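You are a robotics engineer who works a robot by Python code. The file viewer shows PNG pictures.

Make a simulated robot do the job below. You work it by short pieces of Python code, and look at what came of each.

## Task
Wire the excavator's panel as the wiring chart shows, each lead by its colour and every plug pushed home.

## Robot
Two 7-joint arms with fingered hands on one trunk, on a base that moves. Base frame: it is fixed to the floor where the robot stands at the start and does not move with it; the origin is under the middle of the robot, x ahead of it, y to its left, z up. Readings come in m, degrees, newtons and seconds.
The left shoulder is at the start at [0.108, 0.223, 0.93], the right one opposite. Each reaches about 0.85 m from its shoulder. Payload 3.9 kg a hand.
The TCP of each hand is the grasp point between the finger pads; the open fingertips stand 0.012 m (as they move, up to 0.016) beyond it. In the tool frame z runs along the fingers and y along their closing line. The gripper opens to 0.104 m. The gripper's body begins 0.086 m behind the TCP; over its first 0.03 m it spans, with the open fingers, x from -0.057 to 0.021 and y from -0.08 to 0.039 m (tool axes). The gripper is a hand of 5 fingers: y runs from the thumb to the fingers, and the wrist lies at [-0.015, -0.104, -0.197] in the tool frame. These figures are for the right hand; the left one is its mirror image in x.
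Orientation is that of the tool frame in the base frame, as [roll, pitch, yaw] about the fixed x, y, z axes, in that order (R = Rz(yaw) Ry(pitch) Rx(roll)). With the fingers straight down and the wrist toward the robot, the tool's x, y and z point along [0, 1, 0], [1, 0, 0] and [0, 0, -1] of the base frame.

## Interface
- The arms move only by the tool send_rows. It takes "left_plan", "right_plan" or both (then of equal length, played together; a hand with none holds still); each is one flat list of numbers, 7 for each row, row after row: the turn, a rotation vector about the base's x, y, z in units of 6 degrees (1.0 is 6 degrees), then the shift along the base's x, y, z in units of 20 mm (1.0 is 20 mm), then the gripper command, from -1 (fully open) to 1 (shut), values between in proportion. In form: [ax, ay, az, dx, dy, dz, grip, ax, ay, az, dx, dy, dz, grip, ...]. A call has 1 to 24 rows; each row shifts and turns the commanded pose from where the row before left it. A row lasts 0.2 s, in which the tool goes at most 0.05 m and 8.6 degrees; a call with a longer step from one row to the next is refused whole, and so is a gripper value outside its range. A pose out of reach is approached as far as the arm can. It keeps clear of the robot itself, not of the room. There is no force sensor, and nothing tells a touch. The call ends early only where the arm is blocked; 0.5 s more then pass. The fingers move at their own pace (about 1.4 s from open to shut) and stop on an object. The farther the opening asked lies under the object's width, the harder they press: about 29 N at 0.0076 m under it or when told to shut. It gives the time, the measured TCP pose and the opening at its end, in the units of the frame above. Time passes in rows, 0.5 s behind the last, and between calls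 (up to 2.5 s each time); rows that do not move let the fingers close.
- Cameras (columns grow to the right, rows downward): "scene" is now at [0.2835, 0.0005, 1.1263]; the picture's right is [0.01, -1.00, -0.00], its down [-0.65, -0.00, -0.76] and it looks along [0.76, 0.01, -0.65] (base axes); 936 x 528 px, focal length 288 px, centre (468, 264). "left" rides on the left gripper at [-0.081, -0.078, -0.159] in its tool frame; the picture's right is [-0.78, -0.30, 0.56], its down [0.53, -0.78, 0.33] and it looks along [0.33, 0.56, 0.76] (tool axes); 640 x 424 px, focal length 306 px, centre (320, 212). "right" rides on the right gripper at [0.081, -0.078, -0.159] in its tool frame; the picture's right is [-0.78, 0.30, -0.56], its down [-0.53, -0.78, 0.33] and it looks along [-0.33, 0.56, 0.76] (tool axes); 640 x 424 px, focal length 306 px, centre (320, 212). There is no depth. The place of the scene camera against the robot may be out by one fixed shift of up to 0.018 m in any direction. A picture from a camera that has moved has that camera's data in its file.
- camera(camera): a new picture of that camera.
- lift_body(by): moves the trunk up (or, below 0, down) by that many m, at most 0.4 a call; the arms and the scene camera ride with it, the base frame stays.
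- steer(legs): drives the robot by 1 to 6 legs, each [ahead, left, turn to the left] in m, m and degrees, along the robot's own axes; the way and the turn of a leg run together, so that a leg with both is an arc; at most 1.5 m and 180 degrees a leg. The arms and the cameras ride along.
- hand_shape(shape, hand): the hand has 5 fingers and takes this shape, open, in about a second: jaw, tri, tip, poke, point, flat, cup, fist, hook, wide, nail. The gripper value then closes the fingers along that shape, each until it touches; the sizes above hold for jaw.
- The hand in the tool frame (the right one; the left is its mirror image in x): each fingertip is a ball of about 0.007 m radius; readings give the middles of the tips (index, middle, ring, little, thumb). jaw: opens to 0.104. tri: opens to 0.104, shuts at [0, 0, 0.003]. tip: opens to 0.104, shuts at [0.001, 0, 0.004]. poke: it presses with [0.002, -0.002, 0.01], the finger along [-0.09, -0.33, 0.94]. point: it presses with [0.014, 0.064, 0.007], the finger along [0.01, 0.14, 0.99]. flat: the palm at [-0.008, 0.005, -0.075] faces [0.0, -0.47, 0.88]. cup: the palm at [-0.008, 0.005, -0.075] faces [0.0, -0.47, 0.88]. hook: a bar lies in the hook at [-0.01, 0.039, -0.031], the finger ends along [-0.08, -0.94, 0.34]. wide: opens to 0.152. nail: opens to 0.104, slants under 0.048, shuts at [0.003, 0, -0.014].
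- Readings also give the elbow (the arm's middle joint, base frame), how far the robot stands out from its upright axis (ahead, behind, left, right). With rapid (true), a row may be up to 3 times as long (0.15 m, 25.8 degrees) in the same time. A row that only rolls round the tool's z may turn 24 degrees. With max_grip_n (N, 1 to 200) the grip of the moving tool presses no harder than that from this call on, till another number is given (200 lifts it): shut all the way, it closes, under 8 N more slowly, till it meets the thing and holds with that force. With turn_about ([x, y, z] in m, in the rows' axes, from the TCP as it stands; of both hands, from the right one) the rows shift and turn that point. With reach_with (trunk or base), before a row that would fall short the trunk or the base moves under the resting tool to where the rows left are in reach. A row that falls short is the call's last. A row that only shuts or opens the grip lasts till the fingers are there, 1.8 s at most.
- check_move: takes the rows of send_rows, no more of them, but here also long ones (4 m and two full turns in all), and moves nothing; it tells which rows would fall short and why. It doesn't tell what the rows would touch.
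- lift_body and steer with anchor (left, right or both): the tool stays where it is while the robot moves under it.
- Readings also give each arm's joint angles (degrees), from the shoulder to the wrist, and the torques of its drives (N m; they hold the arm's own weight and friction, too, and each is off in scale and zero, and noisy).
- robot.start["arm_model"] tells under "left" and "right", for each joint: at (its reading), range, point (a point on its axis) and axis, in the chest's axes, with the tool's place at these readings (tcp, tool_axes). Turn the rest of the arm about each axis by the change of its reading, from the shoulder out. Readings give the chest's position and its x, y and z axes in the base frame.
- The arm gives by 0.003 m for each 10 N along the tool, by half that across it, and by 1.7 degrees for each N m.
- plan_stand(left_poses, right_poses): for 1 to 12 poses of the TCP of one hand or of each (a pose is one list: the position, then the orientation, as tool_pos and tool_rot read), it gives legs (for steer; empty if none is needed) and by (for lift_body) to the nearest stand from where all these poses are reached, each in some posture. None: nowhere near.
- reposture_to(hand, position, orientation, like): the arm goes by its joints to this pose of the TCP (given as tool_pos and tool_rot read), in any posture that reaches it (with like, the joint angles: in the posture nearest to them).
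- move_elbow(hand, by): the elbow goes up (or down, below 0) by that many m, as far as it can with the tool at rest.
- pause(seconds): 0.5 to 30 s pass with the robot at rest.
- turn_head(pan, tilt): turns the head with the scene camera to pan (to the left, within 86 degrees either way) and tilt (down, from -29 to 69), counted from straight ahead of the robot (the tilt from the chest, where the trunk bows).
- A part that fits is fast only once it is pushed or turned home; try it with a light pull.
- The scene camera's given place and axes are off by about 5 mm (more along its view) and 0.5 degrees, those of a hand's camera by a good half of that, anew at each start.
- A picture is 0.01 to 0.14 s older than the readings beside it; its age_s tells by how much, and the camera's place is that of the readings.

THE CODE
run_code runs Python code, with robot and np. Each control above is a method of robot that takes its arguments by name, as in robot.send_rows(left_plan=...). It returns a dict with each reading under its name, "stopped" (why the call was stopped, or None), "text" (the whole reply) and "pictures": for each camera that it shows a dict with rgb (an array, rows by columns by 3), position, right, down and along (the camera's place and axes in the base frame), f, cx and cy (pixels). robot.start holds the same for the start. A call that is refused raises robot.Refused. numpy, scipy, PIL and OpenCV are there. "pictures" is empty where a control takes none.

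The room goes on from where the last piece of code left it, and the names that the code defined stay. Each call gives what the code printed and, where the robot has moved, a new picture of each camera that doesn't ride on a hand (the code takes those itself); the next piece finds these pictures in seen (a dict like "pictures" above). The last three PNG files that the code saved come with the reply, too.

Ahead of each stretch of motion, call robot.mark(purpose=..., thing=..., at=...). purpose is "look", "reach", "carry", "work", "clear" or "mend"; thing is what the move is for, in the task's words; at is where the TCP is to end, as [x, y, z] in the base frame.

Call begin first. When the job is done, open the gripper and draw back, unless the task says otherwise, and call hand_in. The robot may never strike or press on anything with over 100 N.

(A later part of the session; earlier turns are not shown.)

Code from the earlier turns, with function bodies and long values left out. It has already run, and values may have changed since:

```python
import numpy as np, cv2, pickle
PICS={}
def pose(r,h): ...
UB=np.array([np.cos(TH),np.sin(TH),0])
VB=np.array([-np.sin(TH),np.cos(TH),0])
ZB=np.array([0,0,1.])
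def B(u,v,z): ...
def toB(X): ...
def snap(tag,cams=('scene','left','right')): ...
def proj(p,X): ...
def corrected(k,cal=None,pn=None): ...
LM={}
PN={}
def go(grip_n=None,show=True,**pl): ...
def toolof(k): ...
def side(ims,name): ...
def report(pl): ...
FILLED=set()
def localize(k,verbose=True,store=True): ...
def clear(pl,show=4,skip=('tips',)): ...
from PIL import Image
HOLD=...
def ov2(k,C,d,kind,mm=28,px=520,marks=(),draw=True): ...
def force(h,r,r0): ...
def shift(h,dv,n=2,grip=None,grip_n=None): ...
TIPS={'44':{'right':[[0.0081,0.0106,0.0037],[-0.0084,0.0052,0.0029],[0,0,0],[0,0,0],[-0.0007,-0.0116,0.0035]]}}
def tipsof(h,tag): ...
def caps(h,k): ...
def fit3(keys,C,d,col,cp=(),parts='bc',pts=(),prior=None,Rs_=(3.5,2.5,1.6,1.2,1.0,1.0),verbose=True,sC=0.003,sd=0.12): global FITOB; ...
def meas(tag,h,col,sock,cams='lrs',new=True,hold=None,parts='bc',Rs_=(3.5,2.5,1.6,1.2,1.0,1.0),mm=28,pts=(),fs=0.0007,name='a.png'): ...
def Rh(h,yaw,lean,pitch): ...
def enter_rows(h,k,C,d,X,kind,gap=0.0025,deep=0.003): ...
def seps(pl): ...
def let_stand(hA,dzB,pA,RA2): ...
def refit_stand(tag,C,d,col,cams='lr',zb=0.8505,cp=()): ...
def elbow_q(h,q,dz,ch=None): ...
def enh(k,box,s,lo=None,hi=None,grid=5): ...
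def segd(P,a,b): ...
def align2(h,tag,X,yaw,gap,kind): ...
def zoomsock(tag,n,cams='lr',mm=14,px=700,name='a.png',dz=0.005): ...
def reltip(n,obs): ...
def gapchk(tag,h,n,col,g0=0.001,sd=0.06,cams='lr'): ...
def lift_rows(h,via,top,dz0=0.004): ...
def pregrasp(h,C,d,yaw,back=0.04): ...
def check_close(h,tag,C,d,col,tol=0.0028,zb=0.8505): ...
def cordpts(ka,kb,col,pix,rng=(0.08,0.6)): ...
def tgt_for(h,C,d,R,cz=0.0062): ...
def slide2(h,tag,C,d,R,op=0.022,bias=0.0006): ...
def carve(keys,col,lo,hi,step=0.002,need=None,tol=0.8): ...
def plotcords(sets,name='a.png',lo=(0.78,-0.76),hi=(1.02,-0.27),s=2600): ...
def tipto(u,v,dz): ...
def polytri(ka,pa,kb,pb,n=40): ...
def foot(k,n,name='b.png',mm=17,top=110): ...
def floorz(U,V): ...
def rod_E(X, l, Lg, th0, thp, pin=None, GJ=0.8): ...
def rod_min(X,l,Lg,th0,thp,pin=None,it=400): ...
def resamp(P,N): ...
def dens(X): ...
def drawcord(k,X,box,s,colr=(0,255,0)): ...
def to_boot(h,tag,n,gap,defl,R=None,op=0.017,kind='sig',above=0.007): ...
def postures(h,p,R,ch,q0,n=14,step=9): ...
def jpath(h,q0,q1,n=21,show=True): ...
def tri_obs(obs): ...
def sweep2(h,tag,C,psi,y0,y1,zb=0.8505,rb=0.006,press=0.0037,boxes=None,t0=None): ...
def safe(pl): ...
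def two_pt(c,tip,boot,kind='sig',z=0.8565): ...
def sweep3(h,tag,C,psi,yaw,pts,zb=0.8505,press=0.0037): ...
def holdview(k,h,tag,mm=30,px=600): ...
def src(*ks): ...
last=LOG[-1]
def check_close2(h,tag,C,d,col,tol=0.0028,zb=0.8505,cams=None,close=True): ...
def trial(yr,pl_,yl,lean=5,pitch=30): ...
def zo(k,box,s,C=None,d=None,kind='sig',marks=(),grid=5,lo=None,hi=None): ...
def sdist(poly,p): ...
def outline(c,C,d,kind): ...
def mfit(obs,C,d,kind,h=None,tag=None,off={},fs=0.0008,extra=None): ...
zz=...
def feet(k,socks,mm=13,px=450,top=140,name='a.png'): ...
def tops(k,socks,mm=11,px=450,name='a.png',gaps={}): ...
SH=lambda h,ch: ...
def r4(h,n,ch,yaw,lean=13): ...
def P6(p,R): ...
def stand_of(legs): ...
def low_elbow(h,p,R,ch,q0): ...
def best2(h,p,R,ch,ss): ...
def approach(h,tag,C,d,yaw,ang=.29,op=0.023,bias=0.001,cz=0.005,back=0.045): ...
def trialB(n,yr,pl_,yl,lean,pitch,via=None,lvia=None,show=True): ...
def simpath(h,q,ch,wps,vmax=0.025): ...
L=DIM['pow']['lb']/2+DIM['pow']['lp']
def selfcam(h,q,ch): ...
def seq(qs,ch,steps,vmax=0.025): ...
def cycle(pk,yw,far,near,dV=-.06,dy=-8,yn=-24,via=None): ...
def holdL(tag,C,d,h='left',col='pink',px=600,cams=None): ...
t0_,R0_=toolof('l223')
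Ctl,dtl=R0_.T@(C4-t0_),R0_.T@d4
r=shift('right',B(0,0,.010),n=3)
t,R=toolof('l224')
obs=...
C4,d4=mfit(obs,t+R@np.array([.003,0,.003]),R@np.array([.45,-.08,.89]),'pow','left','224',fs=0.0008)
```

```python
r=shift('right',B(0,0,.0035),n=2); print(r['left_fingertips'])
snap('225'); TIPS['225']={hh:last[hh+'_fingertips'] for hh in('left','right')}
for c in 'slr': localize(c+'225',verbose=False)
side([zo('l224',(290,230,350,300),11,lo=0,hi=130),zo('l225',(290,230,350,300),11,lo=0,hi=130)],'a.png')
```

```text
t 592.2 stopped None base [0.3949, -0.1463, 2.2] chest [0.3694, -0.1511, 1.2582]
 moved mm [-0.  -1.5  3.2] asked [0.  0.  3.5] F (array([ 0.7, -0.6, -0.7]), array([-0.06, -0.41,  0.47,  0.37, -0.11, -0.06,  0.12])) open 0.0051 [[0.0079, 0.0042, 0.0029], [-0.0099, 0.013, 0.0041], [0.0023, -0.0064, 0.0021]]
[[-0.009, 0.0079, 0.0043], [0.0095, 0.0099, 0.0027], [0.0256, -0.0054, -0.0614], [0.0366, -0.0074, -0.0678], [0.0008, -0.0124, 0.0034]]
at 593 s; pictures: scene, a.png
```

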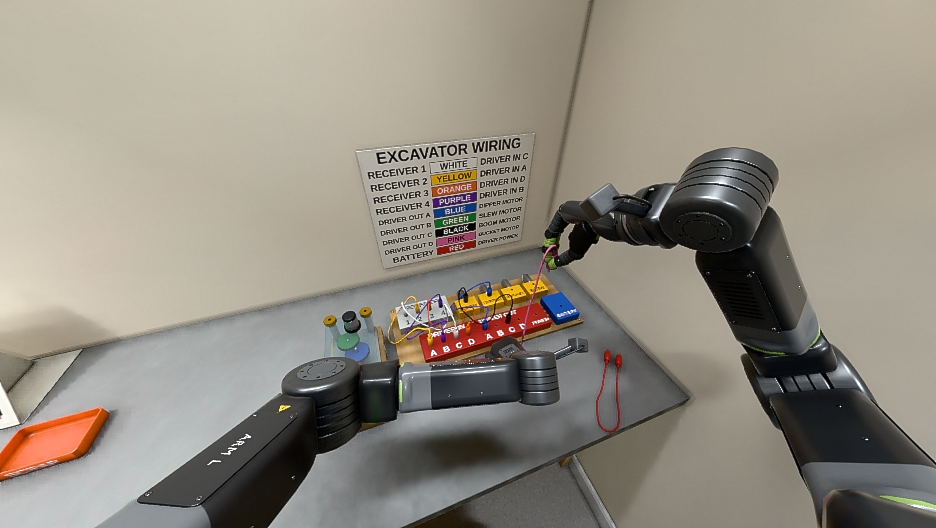

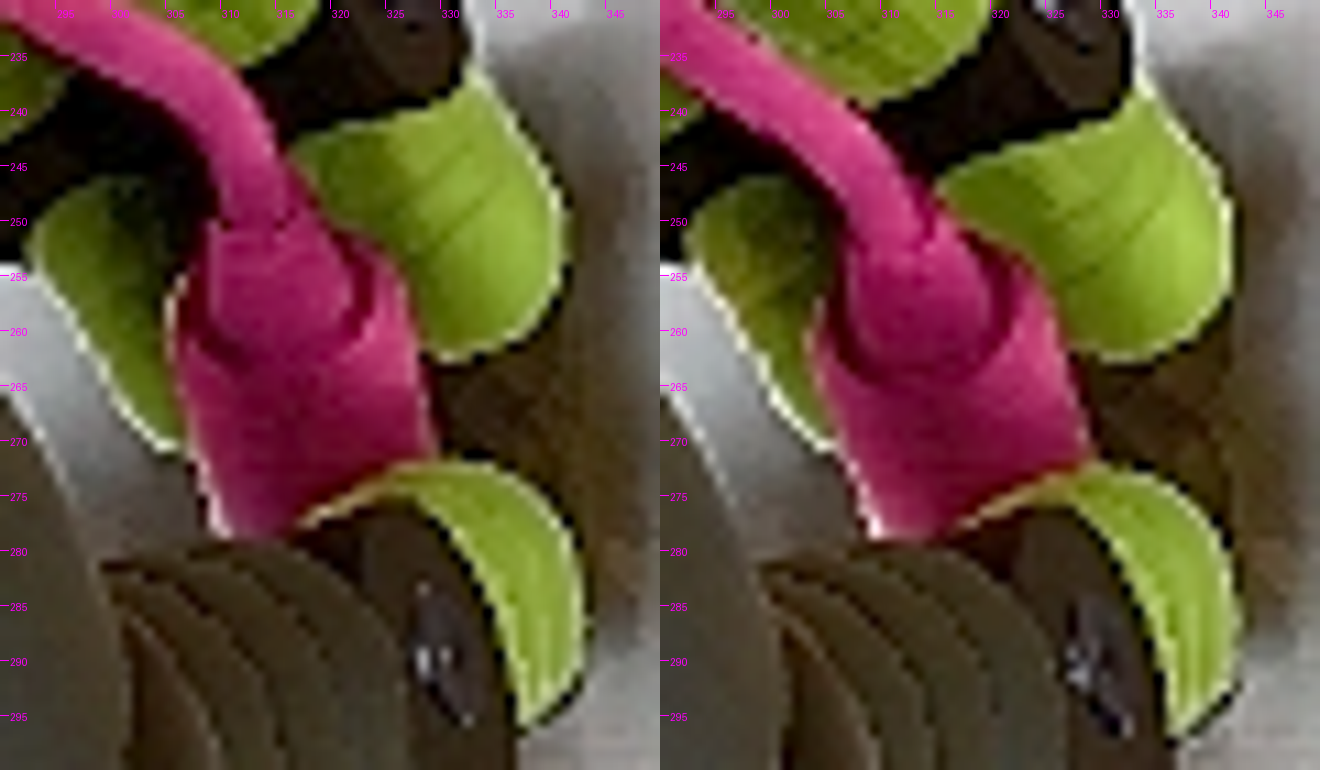

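```python
t,R=toolof('l225')
obs=[('l225','b',[(303.5,261),(305,267),(307,273),(309,278),(325,256),(327,263),(329,270),(321,252.5)]),('l225','c',[(306.8,253),(316,248.5),(307.2,259),(320.5,258),(313,264.5)])]
C4,d4=mfit(obs,t+R@np.array([.003,0,.003]),R@np.array([.42,-.05,.9]),'pow','left','225',fs=0.0008)
HOLD['left']=(R.T@(C4-t),R.T@d4)
tr,Rr=toolof('r225'); TW=tr+tipsof('right','225')[[0,1,4]]@Rr.T
def pr(C,d):
    e=np.linalg.norm(np.cross(TW-C,d),axis=1); return np.r_[(e-e.mean())/0.0008,(e.mean()-0.012)/0.001]
C5,d5=fit3(['r225','s225'],tr+Rr@np.array([-.003,.003,.007]),Rr@np.array([-.2,0,.97]),'pink',caps('right','225'),parts='bc',sd=0.3,prior=pr); print((Rr.T@(C5-tr)*1000).round(1),(Rr.T@d5).round(2))
side([ov2('l225',C4,d4,'pow',mm=30,px=560),ov2('r225',C5,d5,'pow',mm=30,px=560),ov2('s225',C5,d5,'pow',mm=35,px=560)],'a.png')
```

```text
rms 1.14 sd [0.42 0.43 1.27 0.05 0.04] d [-0.204  0.265 -0.942]
in tool [ 0.0044 -0.0006  0.0006] [ 0.463 -0.218  0.859] fd [15.5 11.7 12.2]
fit n [4, 8] rms 0.54 C [ 0.7047 -0.5446  1.1865] d [ 0.093  0.029 -0.995] sd mm [0.59 0.29 0.7 ] deg [1.8 0.9]
[-2.9  4.2  7.6] [-0.18 -0.12  0.98]
at 593 s; pictures: a.png
```

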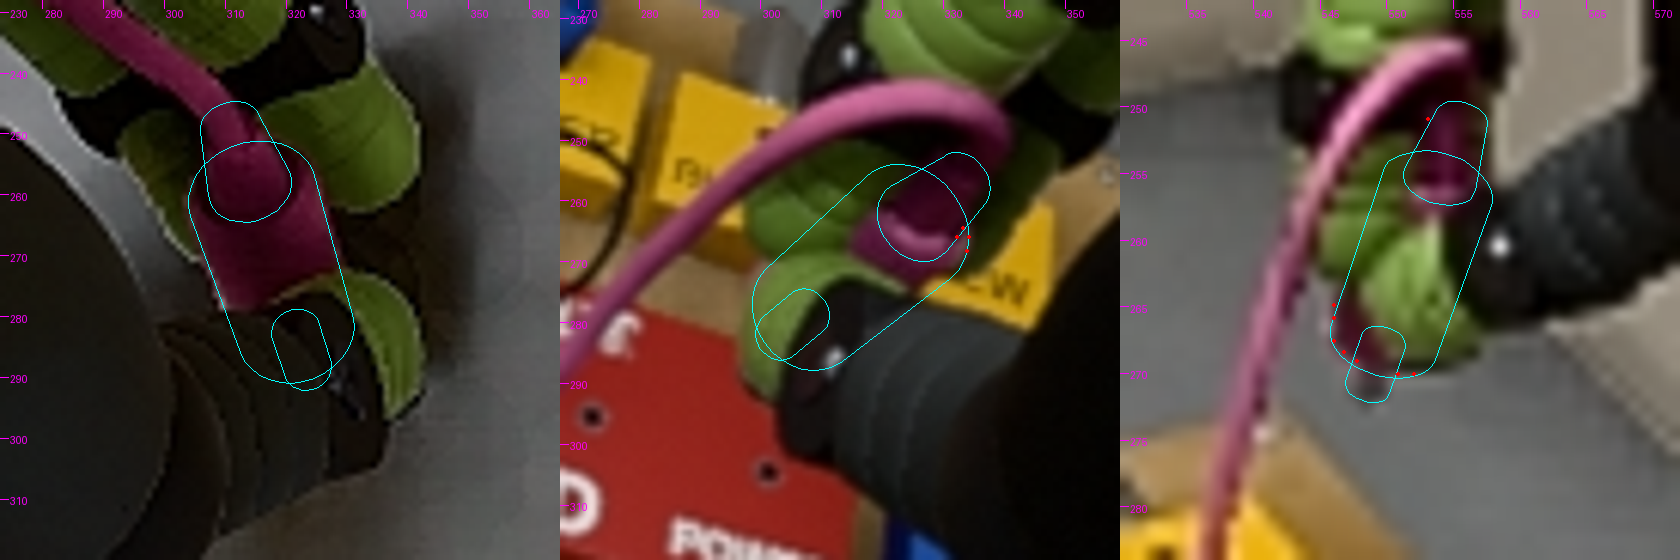

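```python
HOLD['right']=(Rr.T@(C5-tr),Rr.T@d5); HOLD['left']=(np.array([.003,-.0005,.003]),np.array([.42,-.08,.90]))
viaR=[(B(.745,-.575,1.15),Rh('right',-9,13,10),1),(B(.83,-.615,1.07),Rh('right',-10,11,4),1)]
for lp,yl,le,pi in [((.76,-.50,.945),-12,10,22),((.775,-.50,.95),-25,15,22),((.79,-.52,.975),-30,20,22),((.75,-.47,.93),-25,15,25)]:
    pl,pR,RR=trialB('Bucket',-10,lp,yl,le,pi,via=viaR,lvia=[(B(.712,-.50,.91),Rh('left',-3,12,10),1)])
```

```text
left 23 q [ 67.   3. -99.  95.   6. -86. 107.] elbow end [ 0.69 -0.13  1.13] minV -0.17 minZ 1.086 wrist [ 0.6  -0.42  1.08] err 0.0 margin 18.0
right 23 q [ 51.  22. -37.  61.  40. -53.  16.] elbow end [ 0.5  -0.65  1.08] minV -0.744 minZ 1.067 wrist [ 0.8  -0.65  1.1 ] err 0.0 margin 15.0
[(0.033, 'r:wallR', 0, 'elbow'), (0.043, 'r:pDipper', 22, 'tips'), (0.053, 'l:pOA', 22, 'tips'), (0.054, 'arms', 22, ('cam', 'fa3')), (0.055, 'l:gear', 0, 'elbow')]
left cam sees at [382. 143.] dist 0.391 elev 28.0 az -17 [(0.022, 'r:thumb'), (0.041, 'r:thenar'), (0.045, 'r:fing')]
head [(0.011, 'r:thumb'), (0.026, 'r:thenar'), (0.029, 'r:cam')]
[(0.033, 'r:wallR', 0, 'elbow'), (0.043, 'r:pDipper', 23, 'tips'), (0.051, 'arms', 23, ('cam', 'fa3')), (0.053, 'l:pOA', 23, 'tips')]

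left 23 q [ 69.  13. -98.  99.   6. -65. 102.] elbow end [ 0.71 -0.08  1.14] minV -0.169 minZ 1.086 wrist [ 0.65 -0.37  1.08] err 0.0 margin 18.0
right 23 q [ 51.  22. -37.  61.  40. -53.  16.] elbow end [ 0.5  -0.65  1.08] minV -0.744 minZ 1.067 wrist [ 0.8  -0.65  1.1 ] err 0.0 margin 15.0
[(0.033, 'r:wallR', 0, 'elbow'), (0.04, 'l:pOA', 22, 'tips'), (0.043, 'r:pDipper', 22, 'tips'), (0.049, 'l:pID', 22, 'little'), (0.055, 'l:gear', 0, 'elbow')]
left cam sees at [347. 169.] dist 0.395 elev 29.0 az -26 [(0.023, 'r:thumb'), (0.027, 'l:fing'), (0.036, 'l:mcp')]
head [(0.011, 'r:thumb'), (0.026, 'r:thenar'), (0.029, 'r:cam')]
[(0.033, 'r:wallR', 0, 'elbow'), (0.04, 'l:pOA', 23, 'tips'), (0.043, 'r:pDipper', 23, 'tips'), (0.049, 'arms', 23, ('mcp', 'cam'))]

left 23 q [ 71.  14. -95.  95.  10. -51.  98.] elbow end [ 0.71 -0.07  1.15] minV -0.169 minZ 1.086 wrist [ 0.69 -0.37  1.1 ] err 0.0 margin 18.0
right 23 q [ 51.  22. -37.  61.  40. -53.  16.] elbow end [ 0.5  -0.65  1.08] minV -0.744 minZ 1.067 wrist [ 0.8  -0.65  1.1 ] err 0.0 margin 15.0
[(0.025, 'arms', 22, ('mcp', 'cam')), (0.033, 'r:wallR', 0, 'elbow'), (0.043, 'r:pDipper', 22, 'tips'), (0.045, 'l:pOA', 22, 'tips'), (0.048, 'l:pOC', 22, 'tips')]
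left cam sees at [329. 205.] dist 0.393 elev 34.0 az -29 [(0.009, 'l:fing'), (0.019, 'r:thumb'), (0.022, 'l:tips')]
head [(0.009, 'l:fing'), (0.011, 'l:mcp'), (0.011, 'r:thumb')]
[(0.016, 'arms', 23, ('mcp', 'cam')), (0.033, 'r:wallR', 0, 'elbow'), (0.043, 'r:pDipper', 23, 'tips'), (0.045, 'l:pOA', 22, 'tips')]

left 23 q [  67.   16. -104.  105.   -4.  -68.  109.] elbow end [ 0.7  -0.06  1.13] minV -0.17 minZ 1.086 wrist [ 0.62 -0.34  1.05] err 0.0 margin 18.0
right 23 q [ 51.  22. -37.  61.  40. -53.  16.] elbow end [ 0.5  -0.65  1.08] minV -0.744 minZ 1.067 wrist [ 0.8  -0.65  1.1 ] err 0.0 margin 15.0
[(0.033, 'r:wallR', 0, 'elbow'), (0.043, 'r:pDipper', 22, 'tips'), (0.052, 'l:pOA', 22, 'fing'), (0.053, 'l:pID', 22, 'fing'), (0.054, 'l:pIC', 22, 'little')]
left cam sees at [351. 148.] dist 0.422 elev 23.0 az -28 [(0.029, 'r:thumb'), (0.035, 'l:fing'), (0.04, 'l:mcp')]
head [(0.011, 'r:thumb'), (0.026, 'r:thenar'), (0.029, 'r:cam')]
[(0.033, 'r:wallR', 0, 'elbow'), (0.043, 'r:pDipper', 23, 'tips'), (0.052, 'l:pOA', 22, 'fing'), (0.053, 'l:pID', 22, 'fing')]
at 593 s; pictures: none, as the robot has not moved
```

```python
pl,pR,RR=trialB('Bucket',-10,(.77,-.495,.945),-22,15,20,via=viaR,lvia=[(B(.712,-.50,.905),Rh('left',-3,12,10),1)]); seps(pl)
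if safe(pl):
    robot.mark(purpose='carry',thing='pink plug to BUCKET MOTOR',at=[float(x) for x in pR])
    r=go(grip_n=9,**pl); print(r['left_fingertips'],r['right_fingertips'])
    C,d,hd=meas('226','right','pink','Bucket',name=None); zz('226',C,d,'pow',[LM['Bucket']])
    o=Image.new('RGB',(1280,424))
    o.paste(Image.fromarray(PICS['l226']['rgb']),(0,0)); o.paste(Image.fromarray(PICS['r226']['rgb']),(640,0)); o.save('b.png')
```

```text
left 23 q [ 68.  12. -98.  99.   7. -68. 103.] elbow end [ 0.7  -0.08  1.14] minV -0.169 minZ 1.086 wrist [ 0.64 -0.37  1.08] err 0.0 margin 18.0
right 23 q [ 51.  22. -37.  61.  40. -53.  16.] elbow end [ 0.5  -0.65  1.08] minV -0.744 minZ 1.067 wrist [ 0.8  -0.65  1.1 ] err 0.0 margin 15.0
[(0.033, 'r:wallR', 0, 'elbow'), (0.043, 'l:pOA', 22, 'tips'), (0.043, 'r:pDipper', 22, 'tips'), (0.048, 'l:pID', 22, 'little'), (0.054, 'l:pIC', 22, 'little')]
left cam sees at [352. 154.] dist 0.395 elev 29.0 az -25 [(0.023, 'r:thumb'), (0.034, 'l:fing'), (0.04, 'l:mcp')]
head [(0.011, 'r:thumb'), (0.026, 'r:thenar'), (0.029, 'r:cam')]
[(0.033, 'r:wallR', 0, 'elbow'), (0.043, 'l:pOA', 22, 'tips'), (0.043, 'r:pDipper', 23, 'tips'), (0.048, 'l:pID', 22, 'little')]

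sep [0.31, 0.29, 0.28, 0.27, 0.26, 0.25, 0.24, 0.23, 0.23, 0.23, 0.23, 0.23, 0.23, 0.23, 0.22, 0.21, 0.21, 0.21, 0.21, 0.21, 0.21, 0.21, 0.21]
zL [0.88, 0.88, 0.89, 0.89, 0.9, 0.9, 0.9, 0.91, 0.91, 0.91, 0.92, 0.92, 0.92, 0.93, 0.93, 0.93, 0.93, 0.94, 0.94, 0.94, 0.94, 0.94, 0.94]
zR [1.19, 1.17, 1.16, 1.15, 1.13, 1.12, 1.1, 1.09, 1.07, 1.06, 1.05, 1.03, 1.02, 1.0, 0.98, 0.96, 0.95, 0.94, 0.93, 0.93, 0.93, 0.92, 0.92]
safe
t 600.7 stopped None base [0.3949, -0.1463, 2.2] chest [0.3703, -0.1486, 1.2604]
  left [0.8824, -0.2406, 0.9448] [159.3, 14.1, 80.4] open 0.0075 q [65.6, 12.0, -94.8, 99.2, 5.8, -69.0, 100.2] elbow [0.6919, 0.1367, 1.1223]
  right [1.0779, -0.3121, 0.9245] [173.2, -10.6, 98.7] open 0.004 q [50.8, 21.5, -35.9, 61.0, 40.0, -53.4, 15.4] elbow [0.6728, -0.4699, 1.0753]
[[-0.0083, 0.005, 0.0017], [0.0076, 0.0109, 0.0035], [0.0261, -0.0046, -0.0664], [0.0371, -0.0056, -0.0708], [-0.0012, -0.0105, 0.002]] [[0.008, 0.005, 0.0028], [-0.0083, 0.0143, 0.0048], [-0.0245, -0.0038, -0.0662], [-0.0374, -0.0047, -0.0708], [0.0023, -0.0064, 0.0021]]
l226 6 marks rms 0.25 pn [-1.4 -0.   0.8] [-0.09  0.03  0.09]
r226 no marks
s226 6 marks rms 0.11 pn [ 0.  -0.   0.1] [ 0.01 -0.01  0.  ]
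predicted tip-socket mm [-0.3  2.3  8.7] d [ 0.     0.004 -1.   ]
fit n [7, 8, 6] rms 0.84 C [ 0.9396 -0.6219  0.9177] d [-0.17   0.126 -0.977] sd mm [0.48 0.17 0.41] deg [2.2 0.5]
in tool [-0.0017  0.0038  0.0078] [-0.081 -0.303  0.95 ] finger dist [ 9.2 11.6 12. ]
tip-socket mm [-4.4  6.4  9.2] centre-socket [-0.6  3.6 31. ]
at 602 s; pictures: scene, a.png, b.png
```

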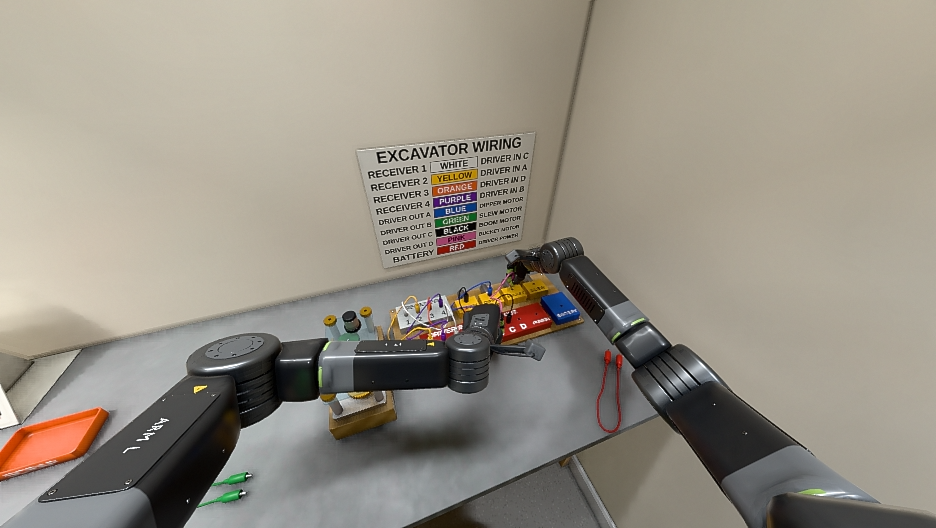

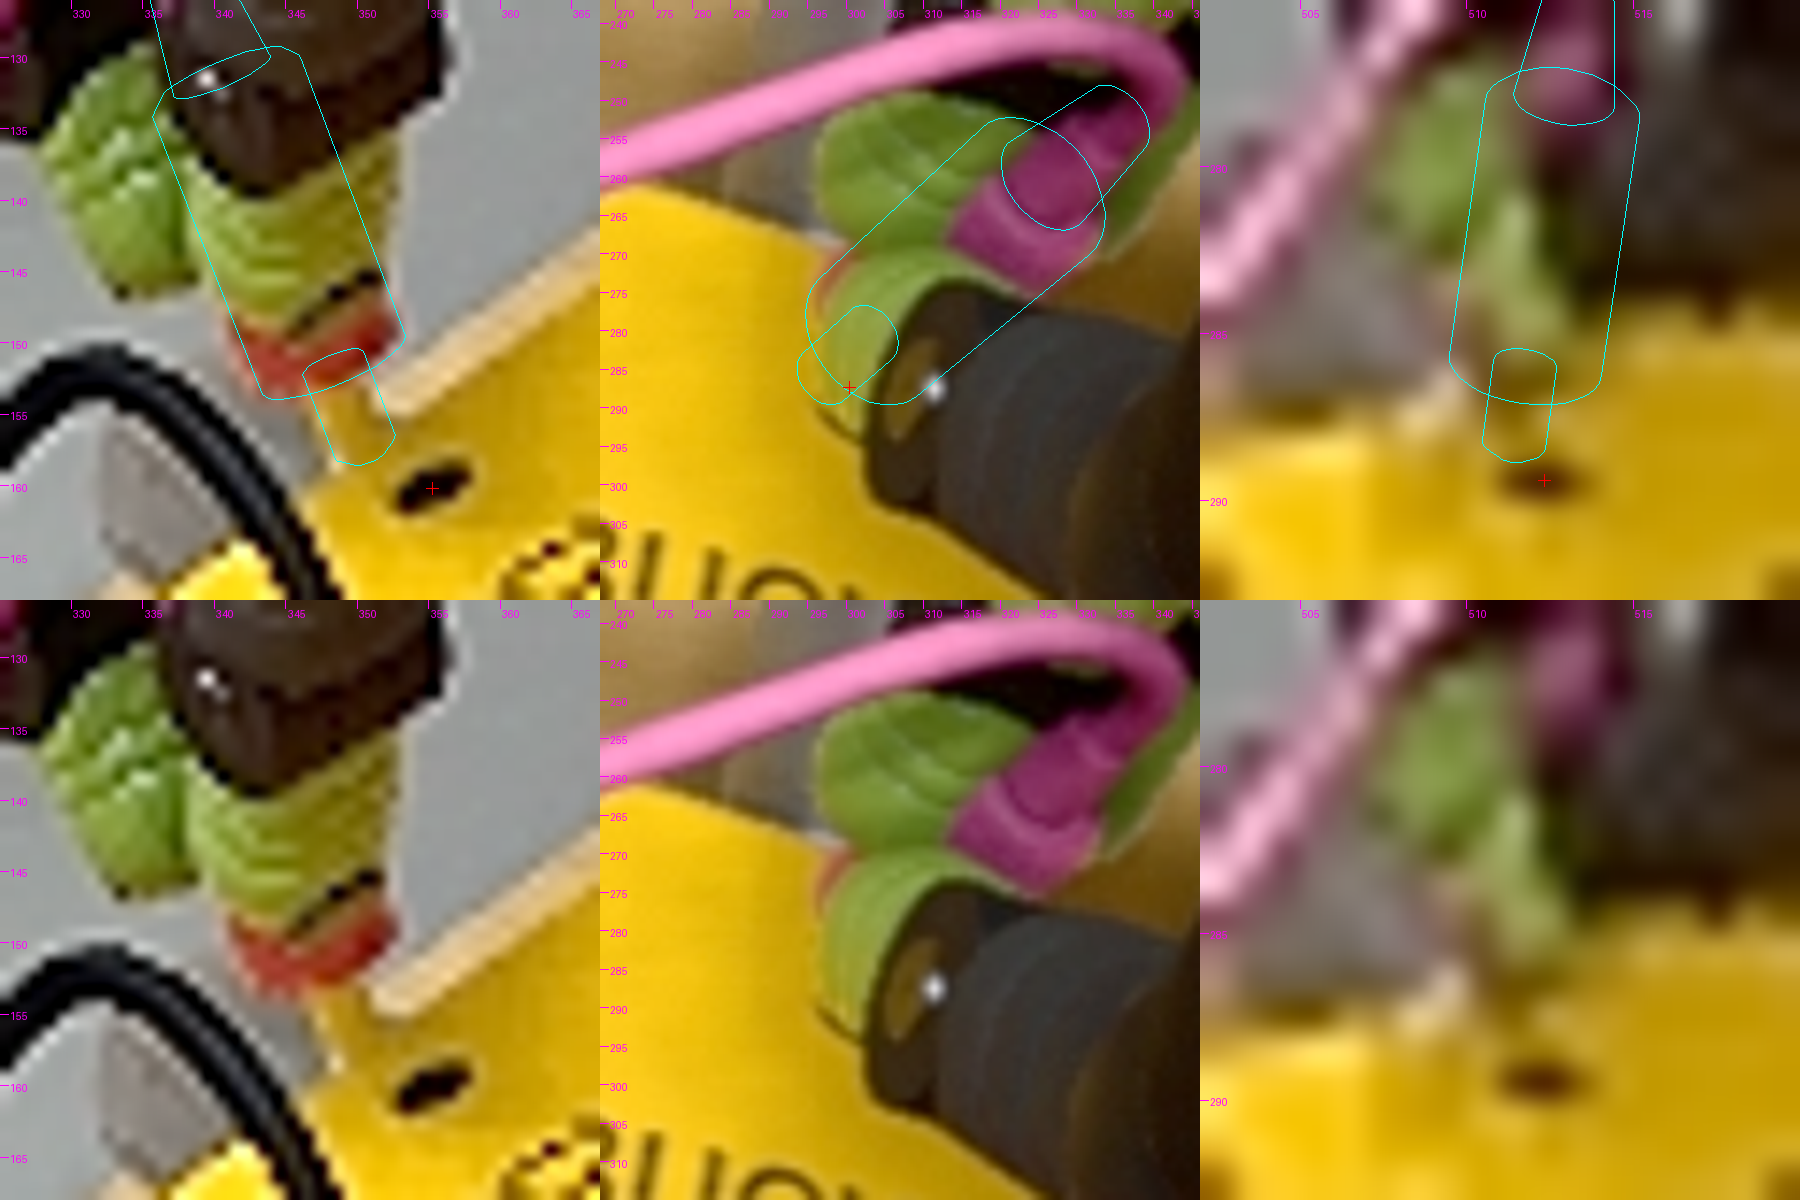

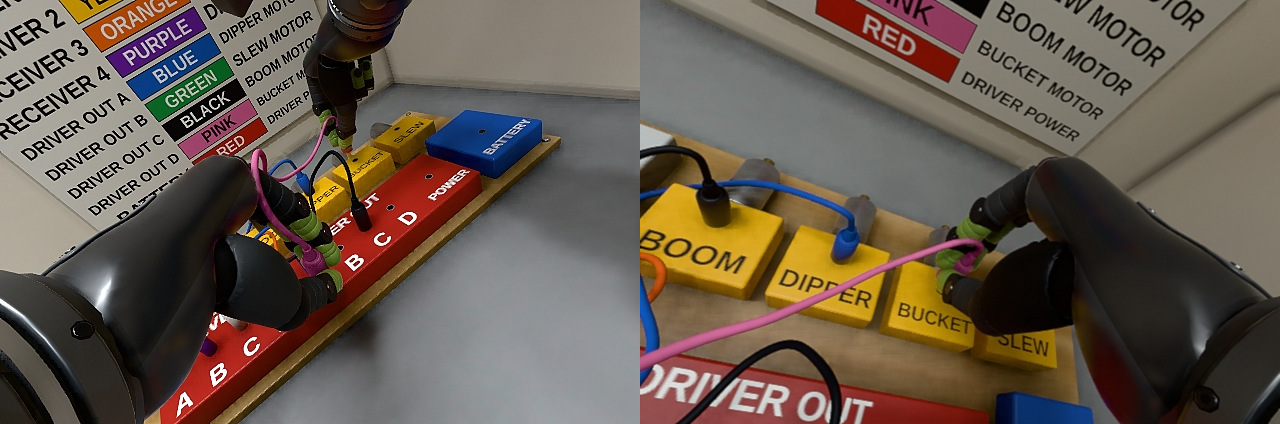

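```python
import cv2
from scipy.ndimage import map_coordinates
def rect(k,u0,u1,v0,v1,z=0.8866,res=0.0002):
    U,V=np.meshgrid(np.arange(u1,u0,-res),np.arange(v1,v0,-res),indexing='ij'); X=U[...,None]*UB+V[...,None]*VB+z*ZB
    uv=proj(corrected(k),X.reshape(-1,3))-0.5; g=PICS[k]['rgb'].astype(float)[...,:2].mean(2)
    return map_coordinates(g,[uv[:,1],uv[:,0]],order=3,mode='nearest').reshape(U.shape)
def regis(k,ref,box,z=0.8866,res=0.0002,m=0.004):
    u0,u1,v0,v1=box; a=rect(k,*box,z,res); b=rect(ref,u0-m,u1+m,v0-m,v1+m,z,res)
    hp=lambda x:(cv2.GaussianBlur(x,(0,0),2)-cv2.GaussianBlur(x,(0,0),12)).astype(np.float32)
    s=cv2.matchTemplate(hp(b),hp(a),cv2.TM_CCOEFF_NORMED); i,j=np.unravel_index(s.argmax(),s.shape)
    d=np.array([m-i*res,m-j*res]); print(k,ref,'true - seen (U,V) mm',(d*1000).round(1),'score',s.max().round(2)); return d,a,b
ims=[]
for ref in('l204','l207','r207','r204'):
    d_,a,b=regis('r226',ref,(.905,.928,-.635,-.600)); ims.append(b)
for ref in('l214','r207'): regis('r226',ref,(.905,.925,-.575,-.53))
side([Image.fromarray(np.clip(x,0,255).astype(np.uint8)).convert('RGB').resize((x.shape[1]*2,x.shape[0]*2)) for x in [a]+ims[:3]],'b.png')
side([zo('r226',(285,235,350,300),12,lo=0,hi=200),zo('l226',(325,115,365,165),15.6)],'a.png')
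```

```text
r226 l204 true - seen (U,V) mm [-0.4  0.4] score 0.89
r226 l207 true - seen (U,V) mm [-0.4  0.4] score 0.85
r226 r207 true - seen (U,V) mm [-0.2  0.4] score 0.69
r226 r204 true - seen (U,V) mm [-0.2  0.6] score 0.69
r226 l214 true - seen (U,V) mm [-0.2  0.4] score 0.68
r226 r207 true - seen (U,V) mm [-0.4  0.4] score 0.37
at 602 s; pictures: b.png, a.png
```

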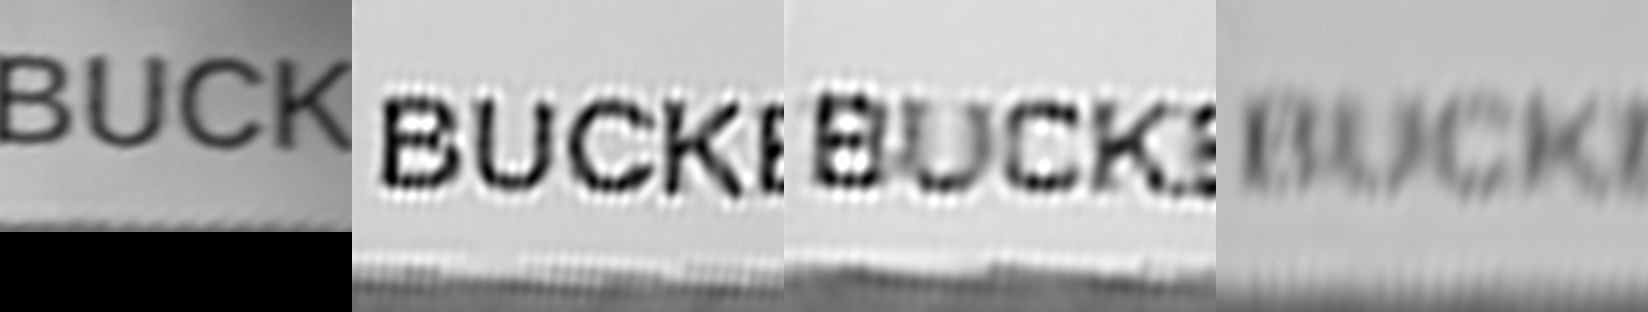

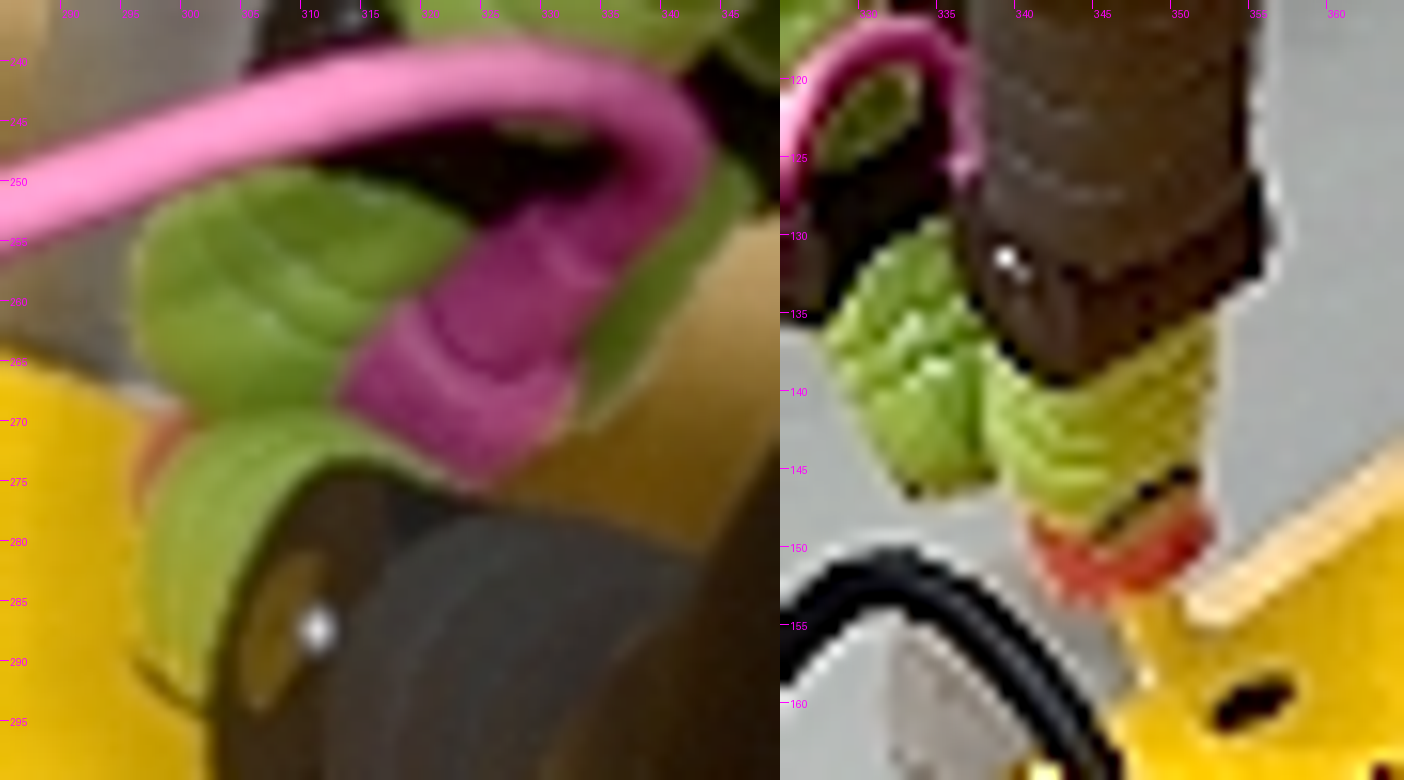

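```python
PN['r226']=np.r_[B(-.0004,.0004,0),0,0,0]
obs=[('r226','b',[(296,277),(296.8,271.5),(333.3,266.5),(330,271),(326,275)]),('r226','c',[(320.5,260),(325,255.7),(330,251.8),(336,258.5),(332.5,263.5),(326.5,266),(322,263.8)]),
     ('l226','b',[(340.9,149),(342,152.3),(344.5,153.8),(349,152.6),(352.8,149.7),(352.2,147)]),('l226','p',[(346.3,154.5),(347.3,157),(351,153.5)]),('l226','c',[(336,126)])]
C2,d2=mfit(obs,C,d,'pow','right','226',fs=0.0012)
print(((toB(C2+d2*L)-toB(LM['Bucket']))*1000).round(1),((toB(C2)-toB(LM['Bucket']))*1000).round(1))
zz('226',C2,d2,'pow',[LM['Bucket']],mm=30)
```

```text
rms 1.13 sd [0.51 0.15 0.55 0.02 0.01] d [-0.09   0.112 -0.99 ]
in tool [-0.0019  0.0048  0.008 ] [-0.085 -0.224  0.971] fd [ 9.5 11.  12.8]
[-2.   6.1  8.8] [ 0.   3.6 30.8]
at 602 s; pictures: a.png
```

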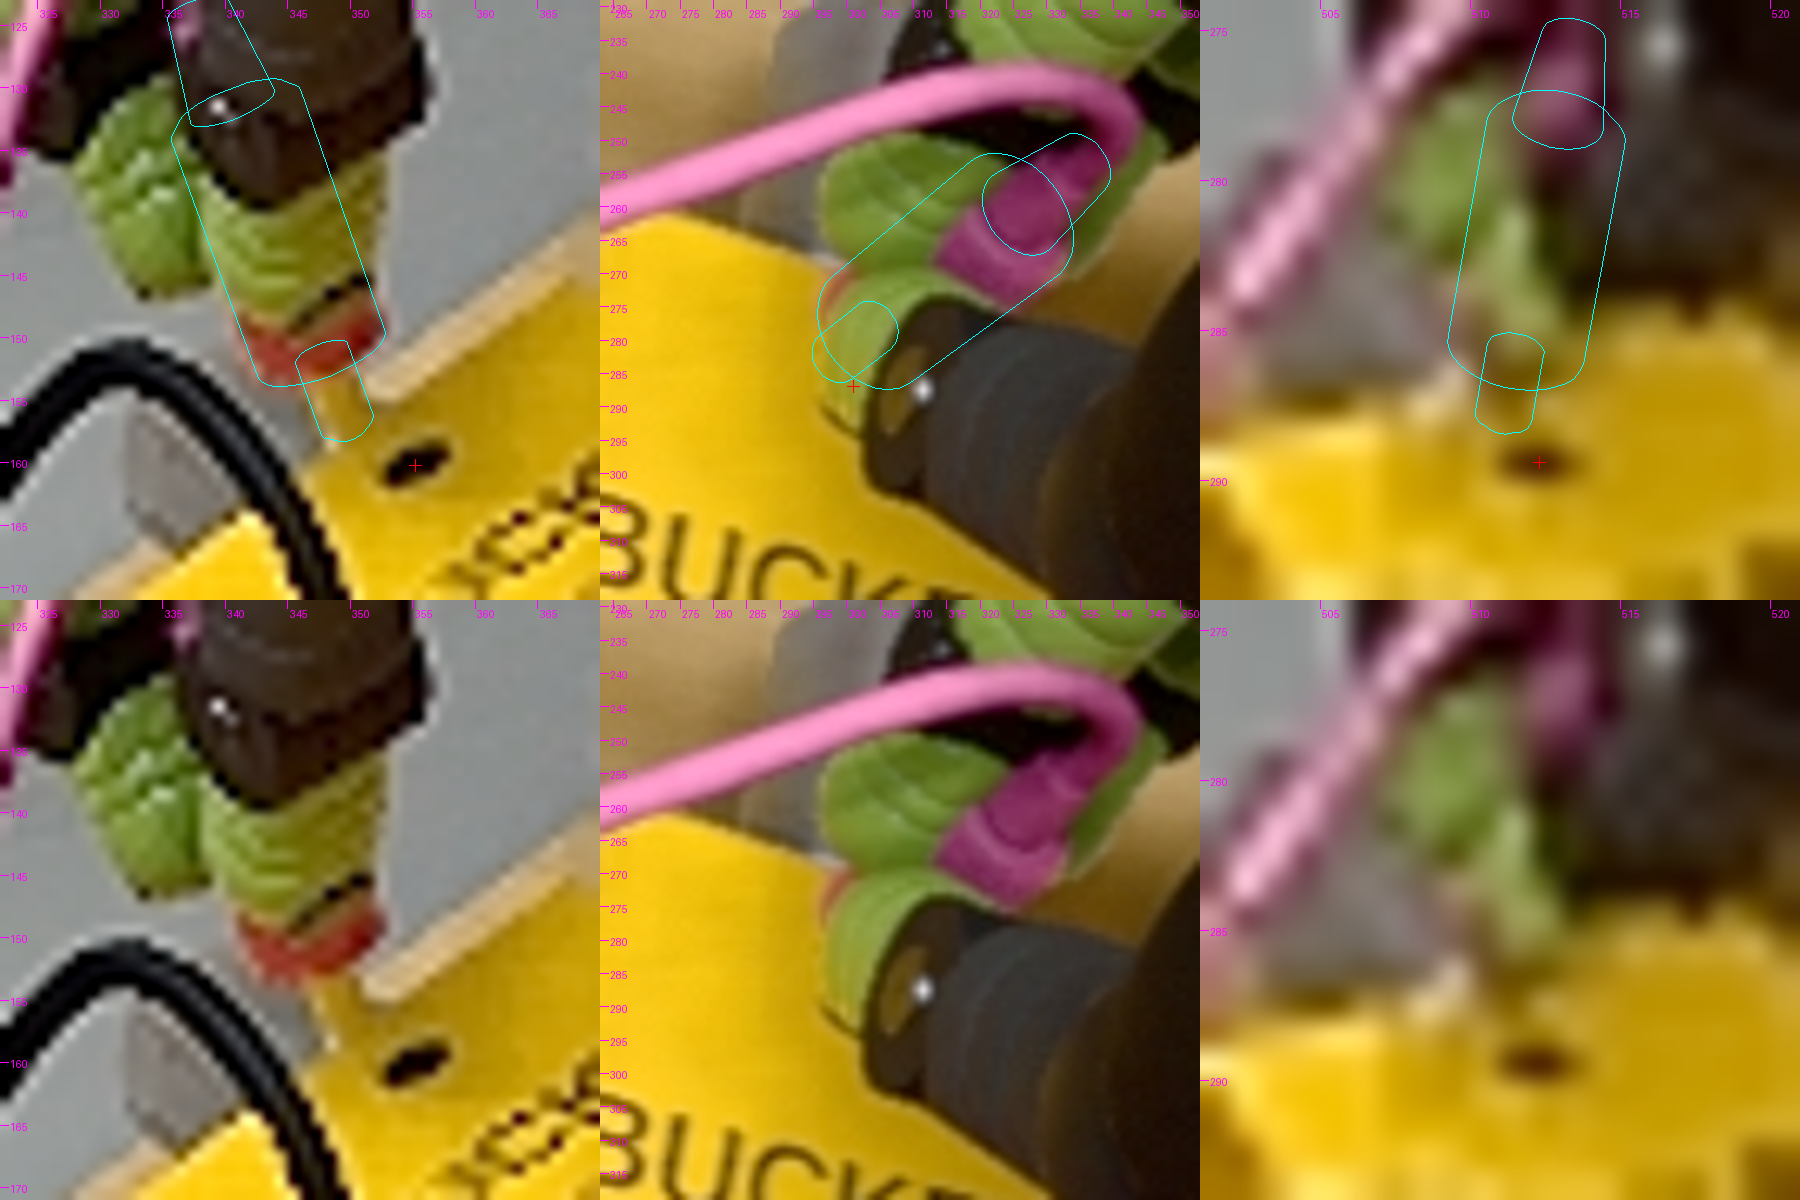

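```python
rows,pn=enter_rows('right','226',C2,d2,LM['Bucket'],'pow',gap=.002,deep=.0035); rows=rows[:-3]
pl=dict(right=rows); report(pl); clear(pl)
pT,RT=toolof('r226'); HOLD['right']=(RT.T@(C2-pT),RT.T@d2)
def look2(tag,h,sock,box,refs=('l204','l207')):
    snap(tag); TIPS[tag]={hh:last[hh+'_fingertips'] for hh in('left','right')}
    for c in 'lrs': localize(c+tag)
    k=h[0]+tag
    if box:
        dd=np.mean([regis(k,ref,box)[0] for ref in refs],0); PN[k]=PN.get(k,np.zeros(6))+np.r_[B(dd[0],dd[1],0),0,0,0]
    pT,RT=toolof(k); C=pT+RT@HOLD[h][0]; d=RT@HOLD[h][1]; print('predicted tip',((toB(C+d*L)-toB(LM[sock]))*1000).round(1),toB(d).round(3),TIPS[tag][h]); return C,d
if safe(pl):
    r=go(**pl)
    C,d=look2('227','right','Bucket',(.905,.928,-.635,-.600)); zz('227',C,d,'pow',[LM['Bucket']],mm=24)
```

```text
turn 8.3 shift mm [-0.7 -2.8 -7.3]
right 3 q [ 47.  23. -37.  67.  31. -48.  19.] elbow end [ 0.48 -0.65  1.06] minV -0.65 minZ 1.062 wrist [ 0.78 -0.63  1.09] err 0.0 margin 45.0
[(0.036, 'arms', 2, ('mcp', 'cam')), (0.042, 'r:pDipper', 0, 'tips'), (0.068, 'r:pOC', 2, 'thenar'), (0.071, 'r:panel', 2, 'thenar')]
safe
t 604.2 stopped None base [0.3949, -0.1463, 2.2] chest [0.3698, -0.1488, 1.2604]
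  right [1.0785, -0.3152, 0.9183] [167.1, -4.9, 99.4] open 0.0039 q [47.1, 22.6, -37.1, 66.4, 31.1, -48.5, 19.2] elbow [0.6552, -0.4746, 1.0634]
l227 6 marks rms 0.27 pn [-1.6  0.   0.9] [-0.11  0.04  0.12]
r227 1 marks rms 0.07 pn [-0.7 -1.  -0.2] [-0.04  0.04 -0.04]
s227 6 marks rms 0.1 pn [-0.1 -0.   0.1] [-0.01 -0.01  0.  ]
r227 l204 true - seen (U,V) mm [-0.4  1.6] score 0.9
r227 l207 true - seen (U,V) mm [-0.4  1.6] score 0.85
predicted tip [ 0.4 -0.3  2.1] [-0.003  0.    -1.   ] [[0.008, 0.005, 0.0028], [-0.0083, 0.0143, 0.0048], [-0.0245, -0.0038, -0.0662], [-0.0374, -0.0047, -0.0708], [0.0019, -0.0074, 0.0019]]
at 605 s; pictures: scene, a.png
```

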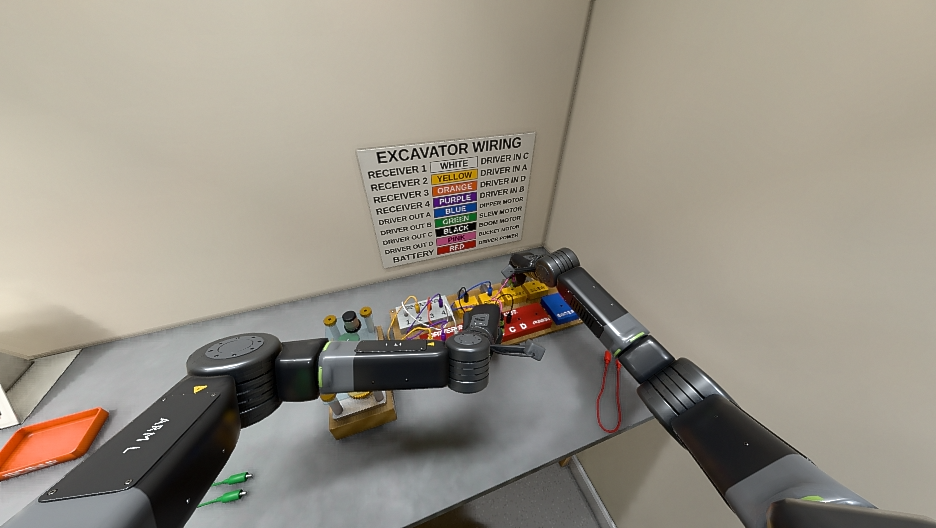

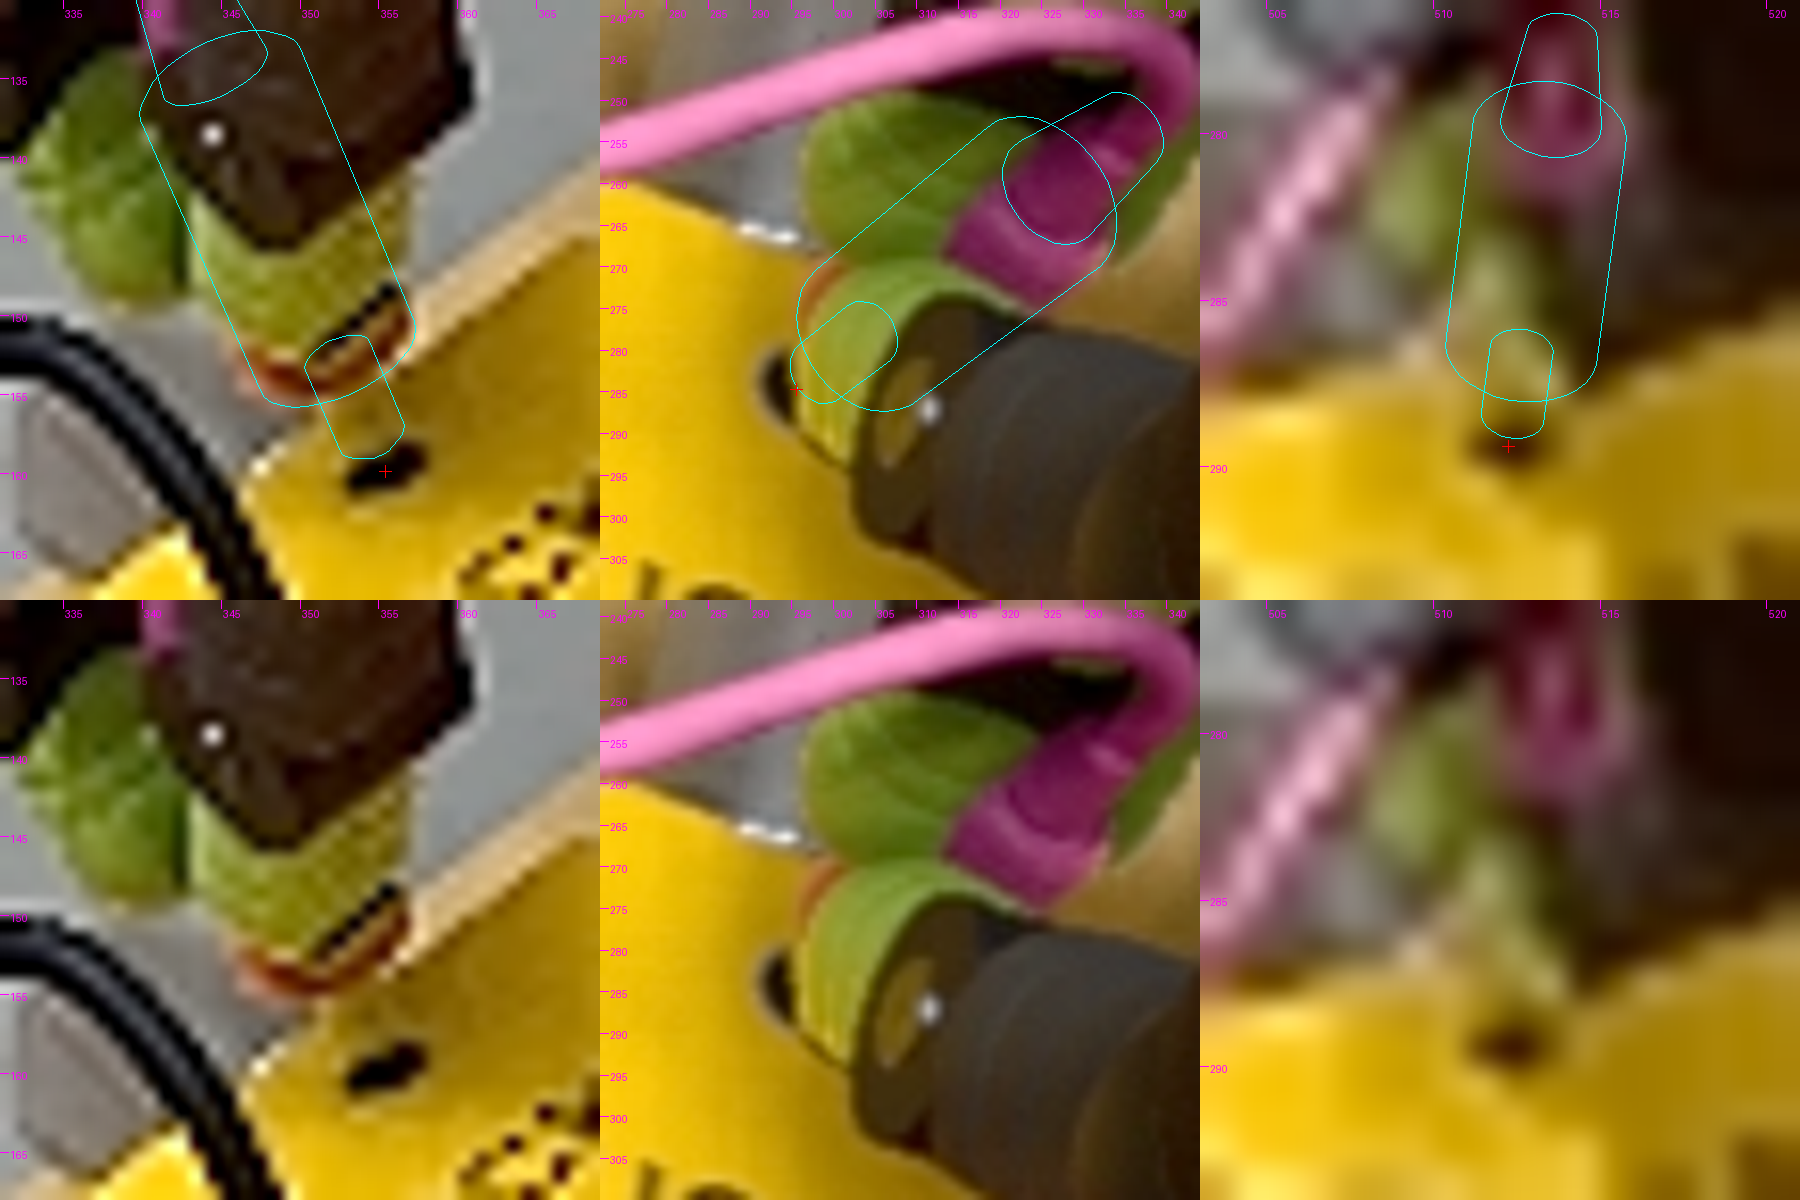

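```python
robot.mark(purpose='work',thing='push the pink plug into BUCKET MOTOR',at=[float(x) for x in pose(last,'right')[0]-ZB*0.011])
rA=last; FILLED.add('Bucket')
rows=np.zeros((3,7)); rows[:,6]=1; rows[0,3:6]=B(-.0003,-.0005,-.001)/.02; rows[1,5]=-.0022/.02; rows[2,5]=-.0025/.02
r=go(right=rows); print(((toB(pose(r,'right')[0])-toB(pose(rA,'right')[0]))*1000).round(1),force('right',r,rA))
C,d=look2('228','right','Bucket',(.905,.928,-.635,-.600)); zz('228',C,d,'pow',[LM['Bucket']],mm=24)
```

```text
t 605.6 stopped None base [0.3949, -0.1463, 2.2] chest [0.3696, -0.1492, 1.259]
  right [1.0792, -0.316, 0.9132] [167.0, -4.9, 99.4] open 0.0041 q [46.8, 22.3, -37.2, 65.5, 31.0, -47.6, 18.9] elbow [0.6522, -0.4751, 1.0608]
[ 0.4 -1.  -5.1] (array([-3.8, -0.4,  4.3]), array([-1.52, -0.97, -0.72, -1.18, -0.03, -0.39, -0.11]))
l228 5 marks rms 0.27 pn [-1.6  0.1  0.9] [-0.1   0.01  0.09]
r228 no marks
s228 6 marks rms 0.13 pn [-0.1 -0.1  0.1] [-0.01 -0.01 -0.  ]
r228 l204 true - seen (U,V) mm [-0.6  1. ] score 0.89
r228 l207 true - seen (U,V) mm [-0.6  1. ] score 0.85
predicted tip [ 0.6 -0.8 -3.1] [-0.     0.002 -1.   ] [[0.008, 0.005, 0.0028], [-0.0083, 0.0143, 0.0048], [-0.0245, -0.0038, -0.0662], [-0.0374, -0.0047, -0.0708], [0.0025, -0.0075, 0.0023]]
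at 606 s; pictures: scene, a.png
```

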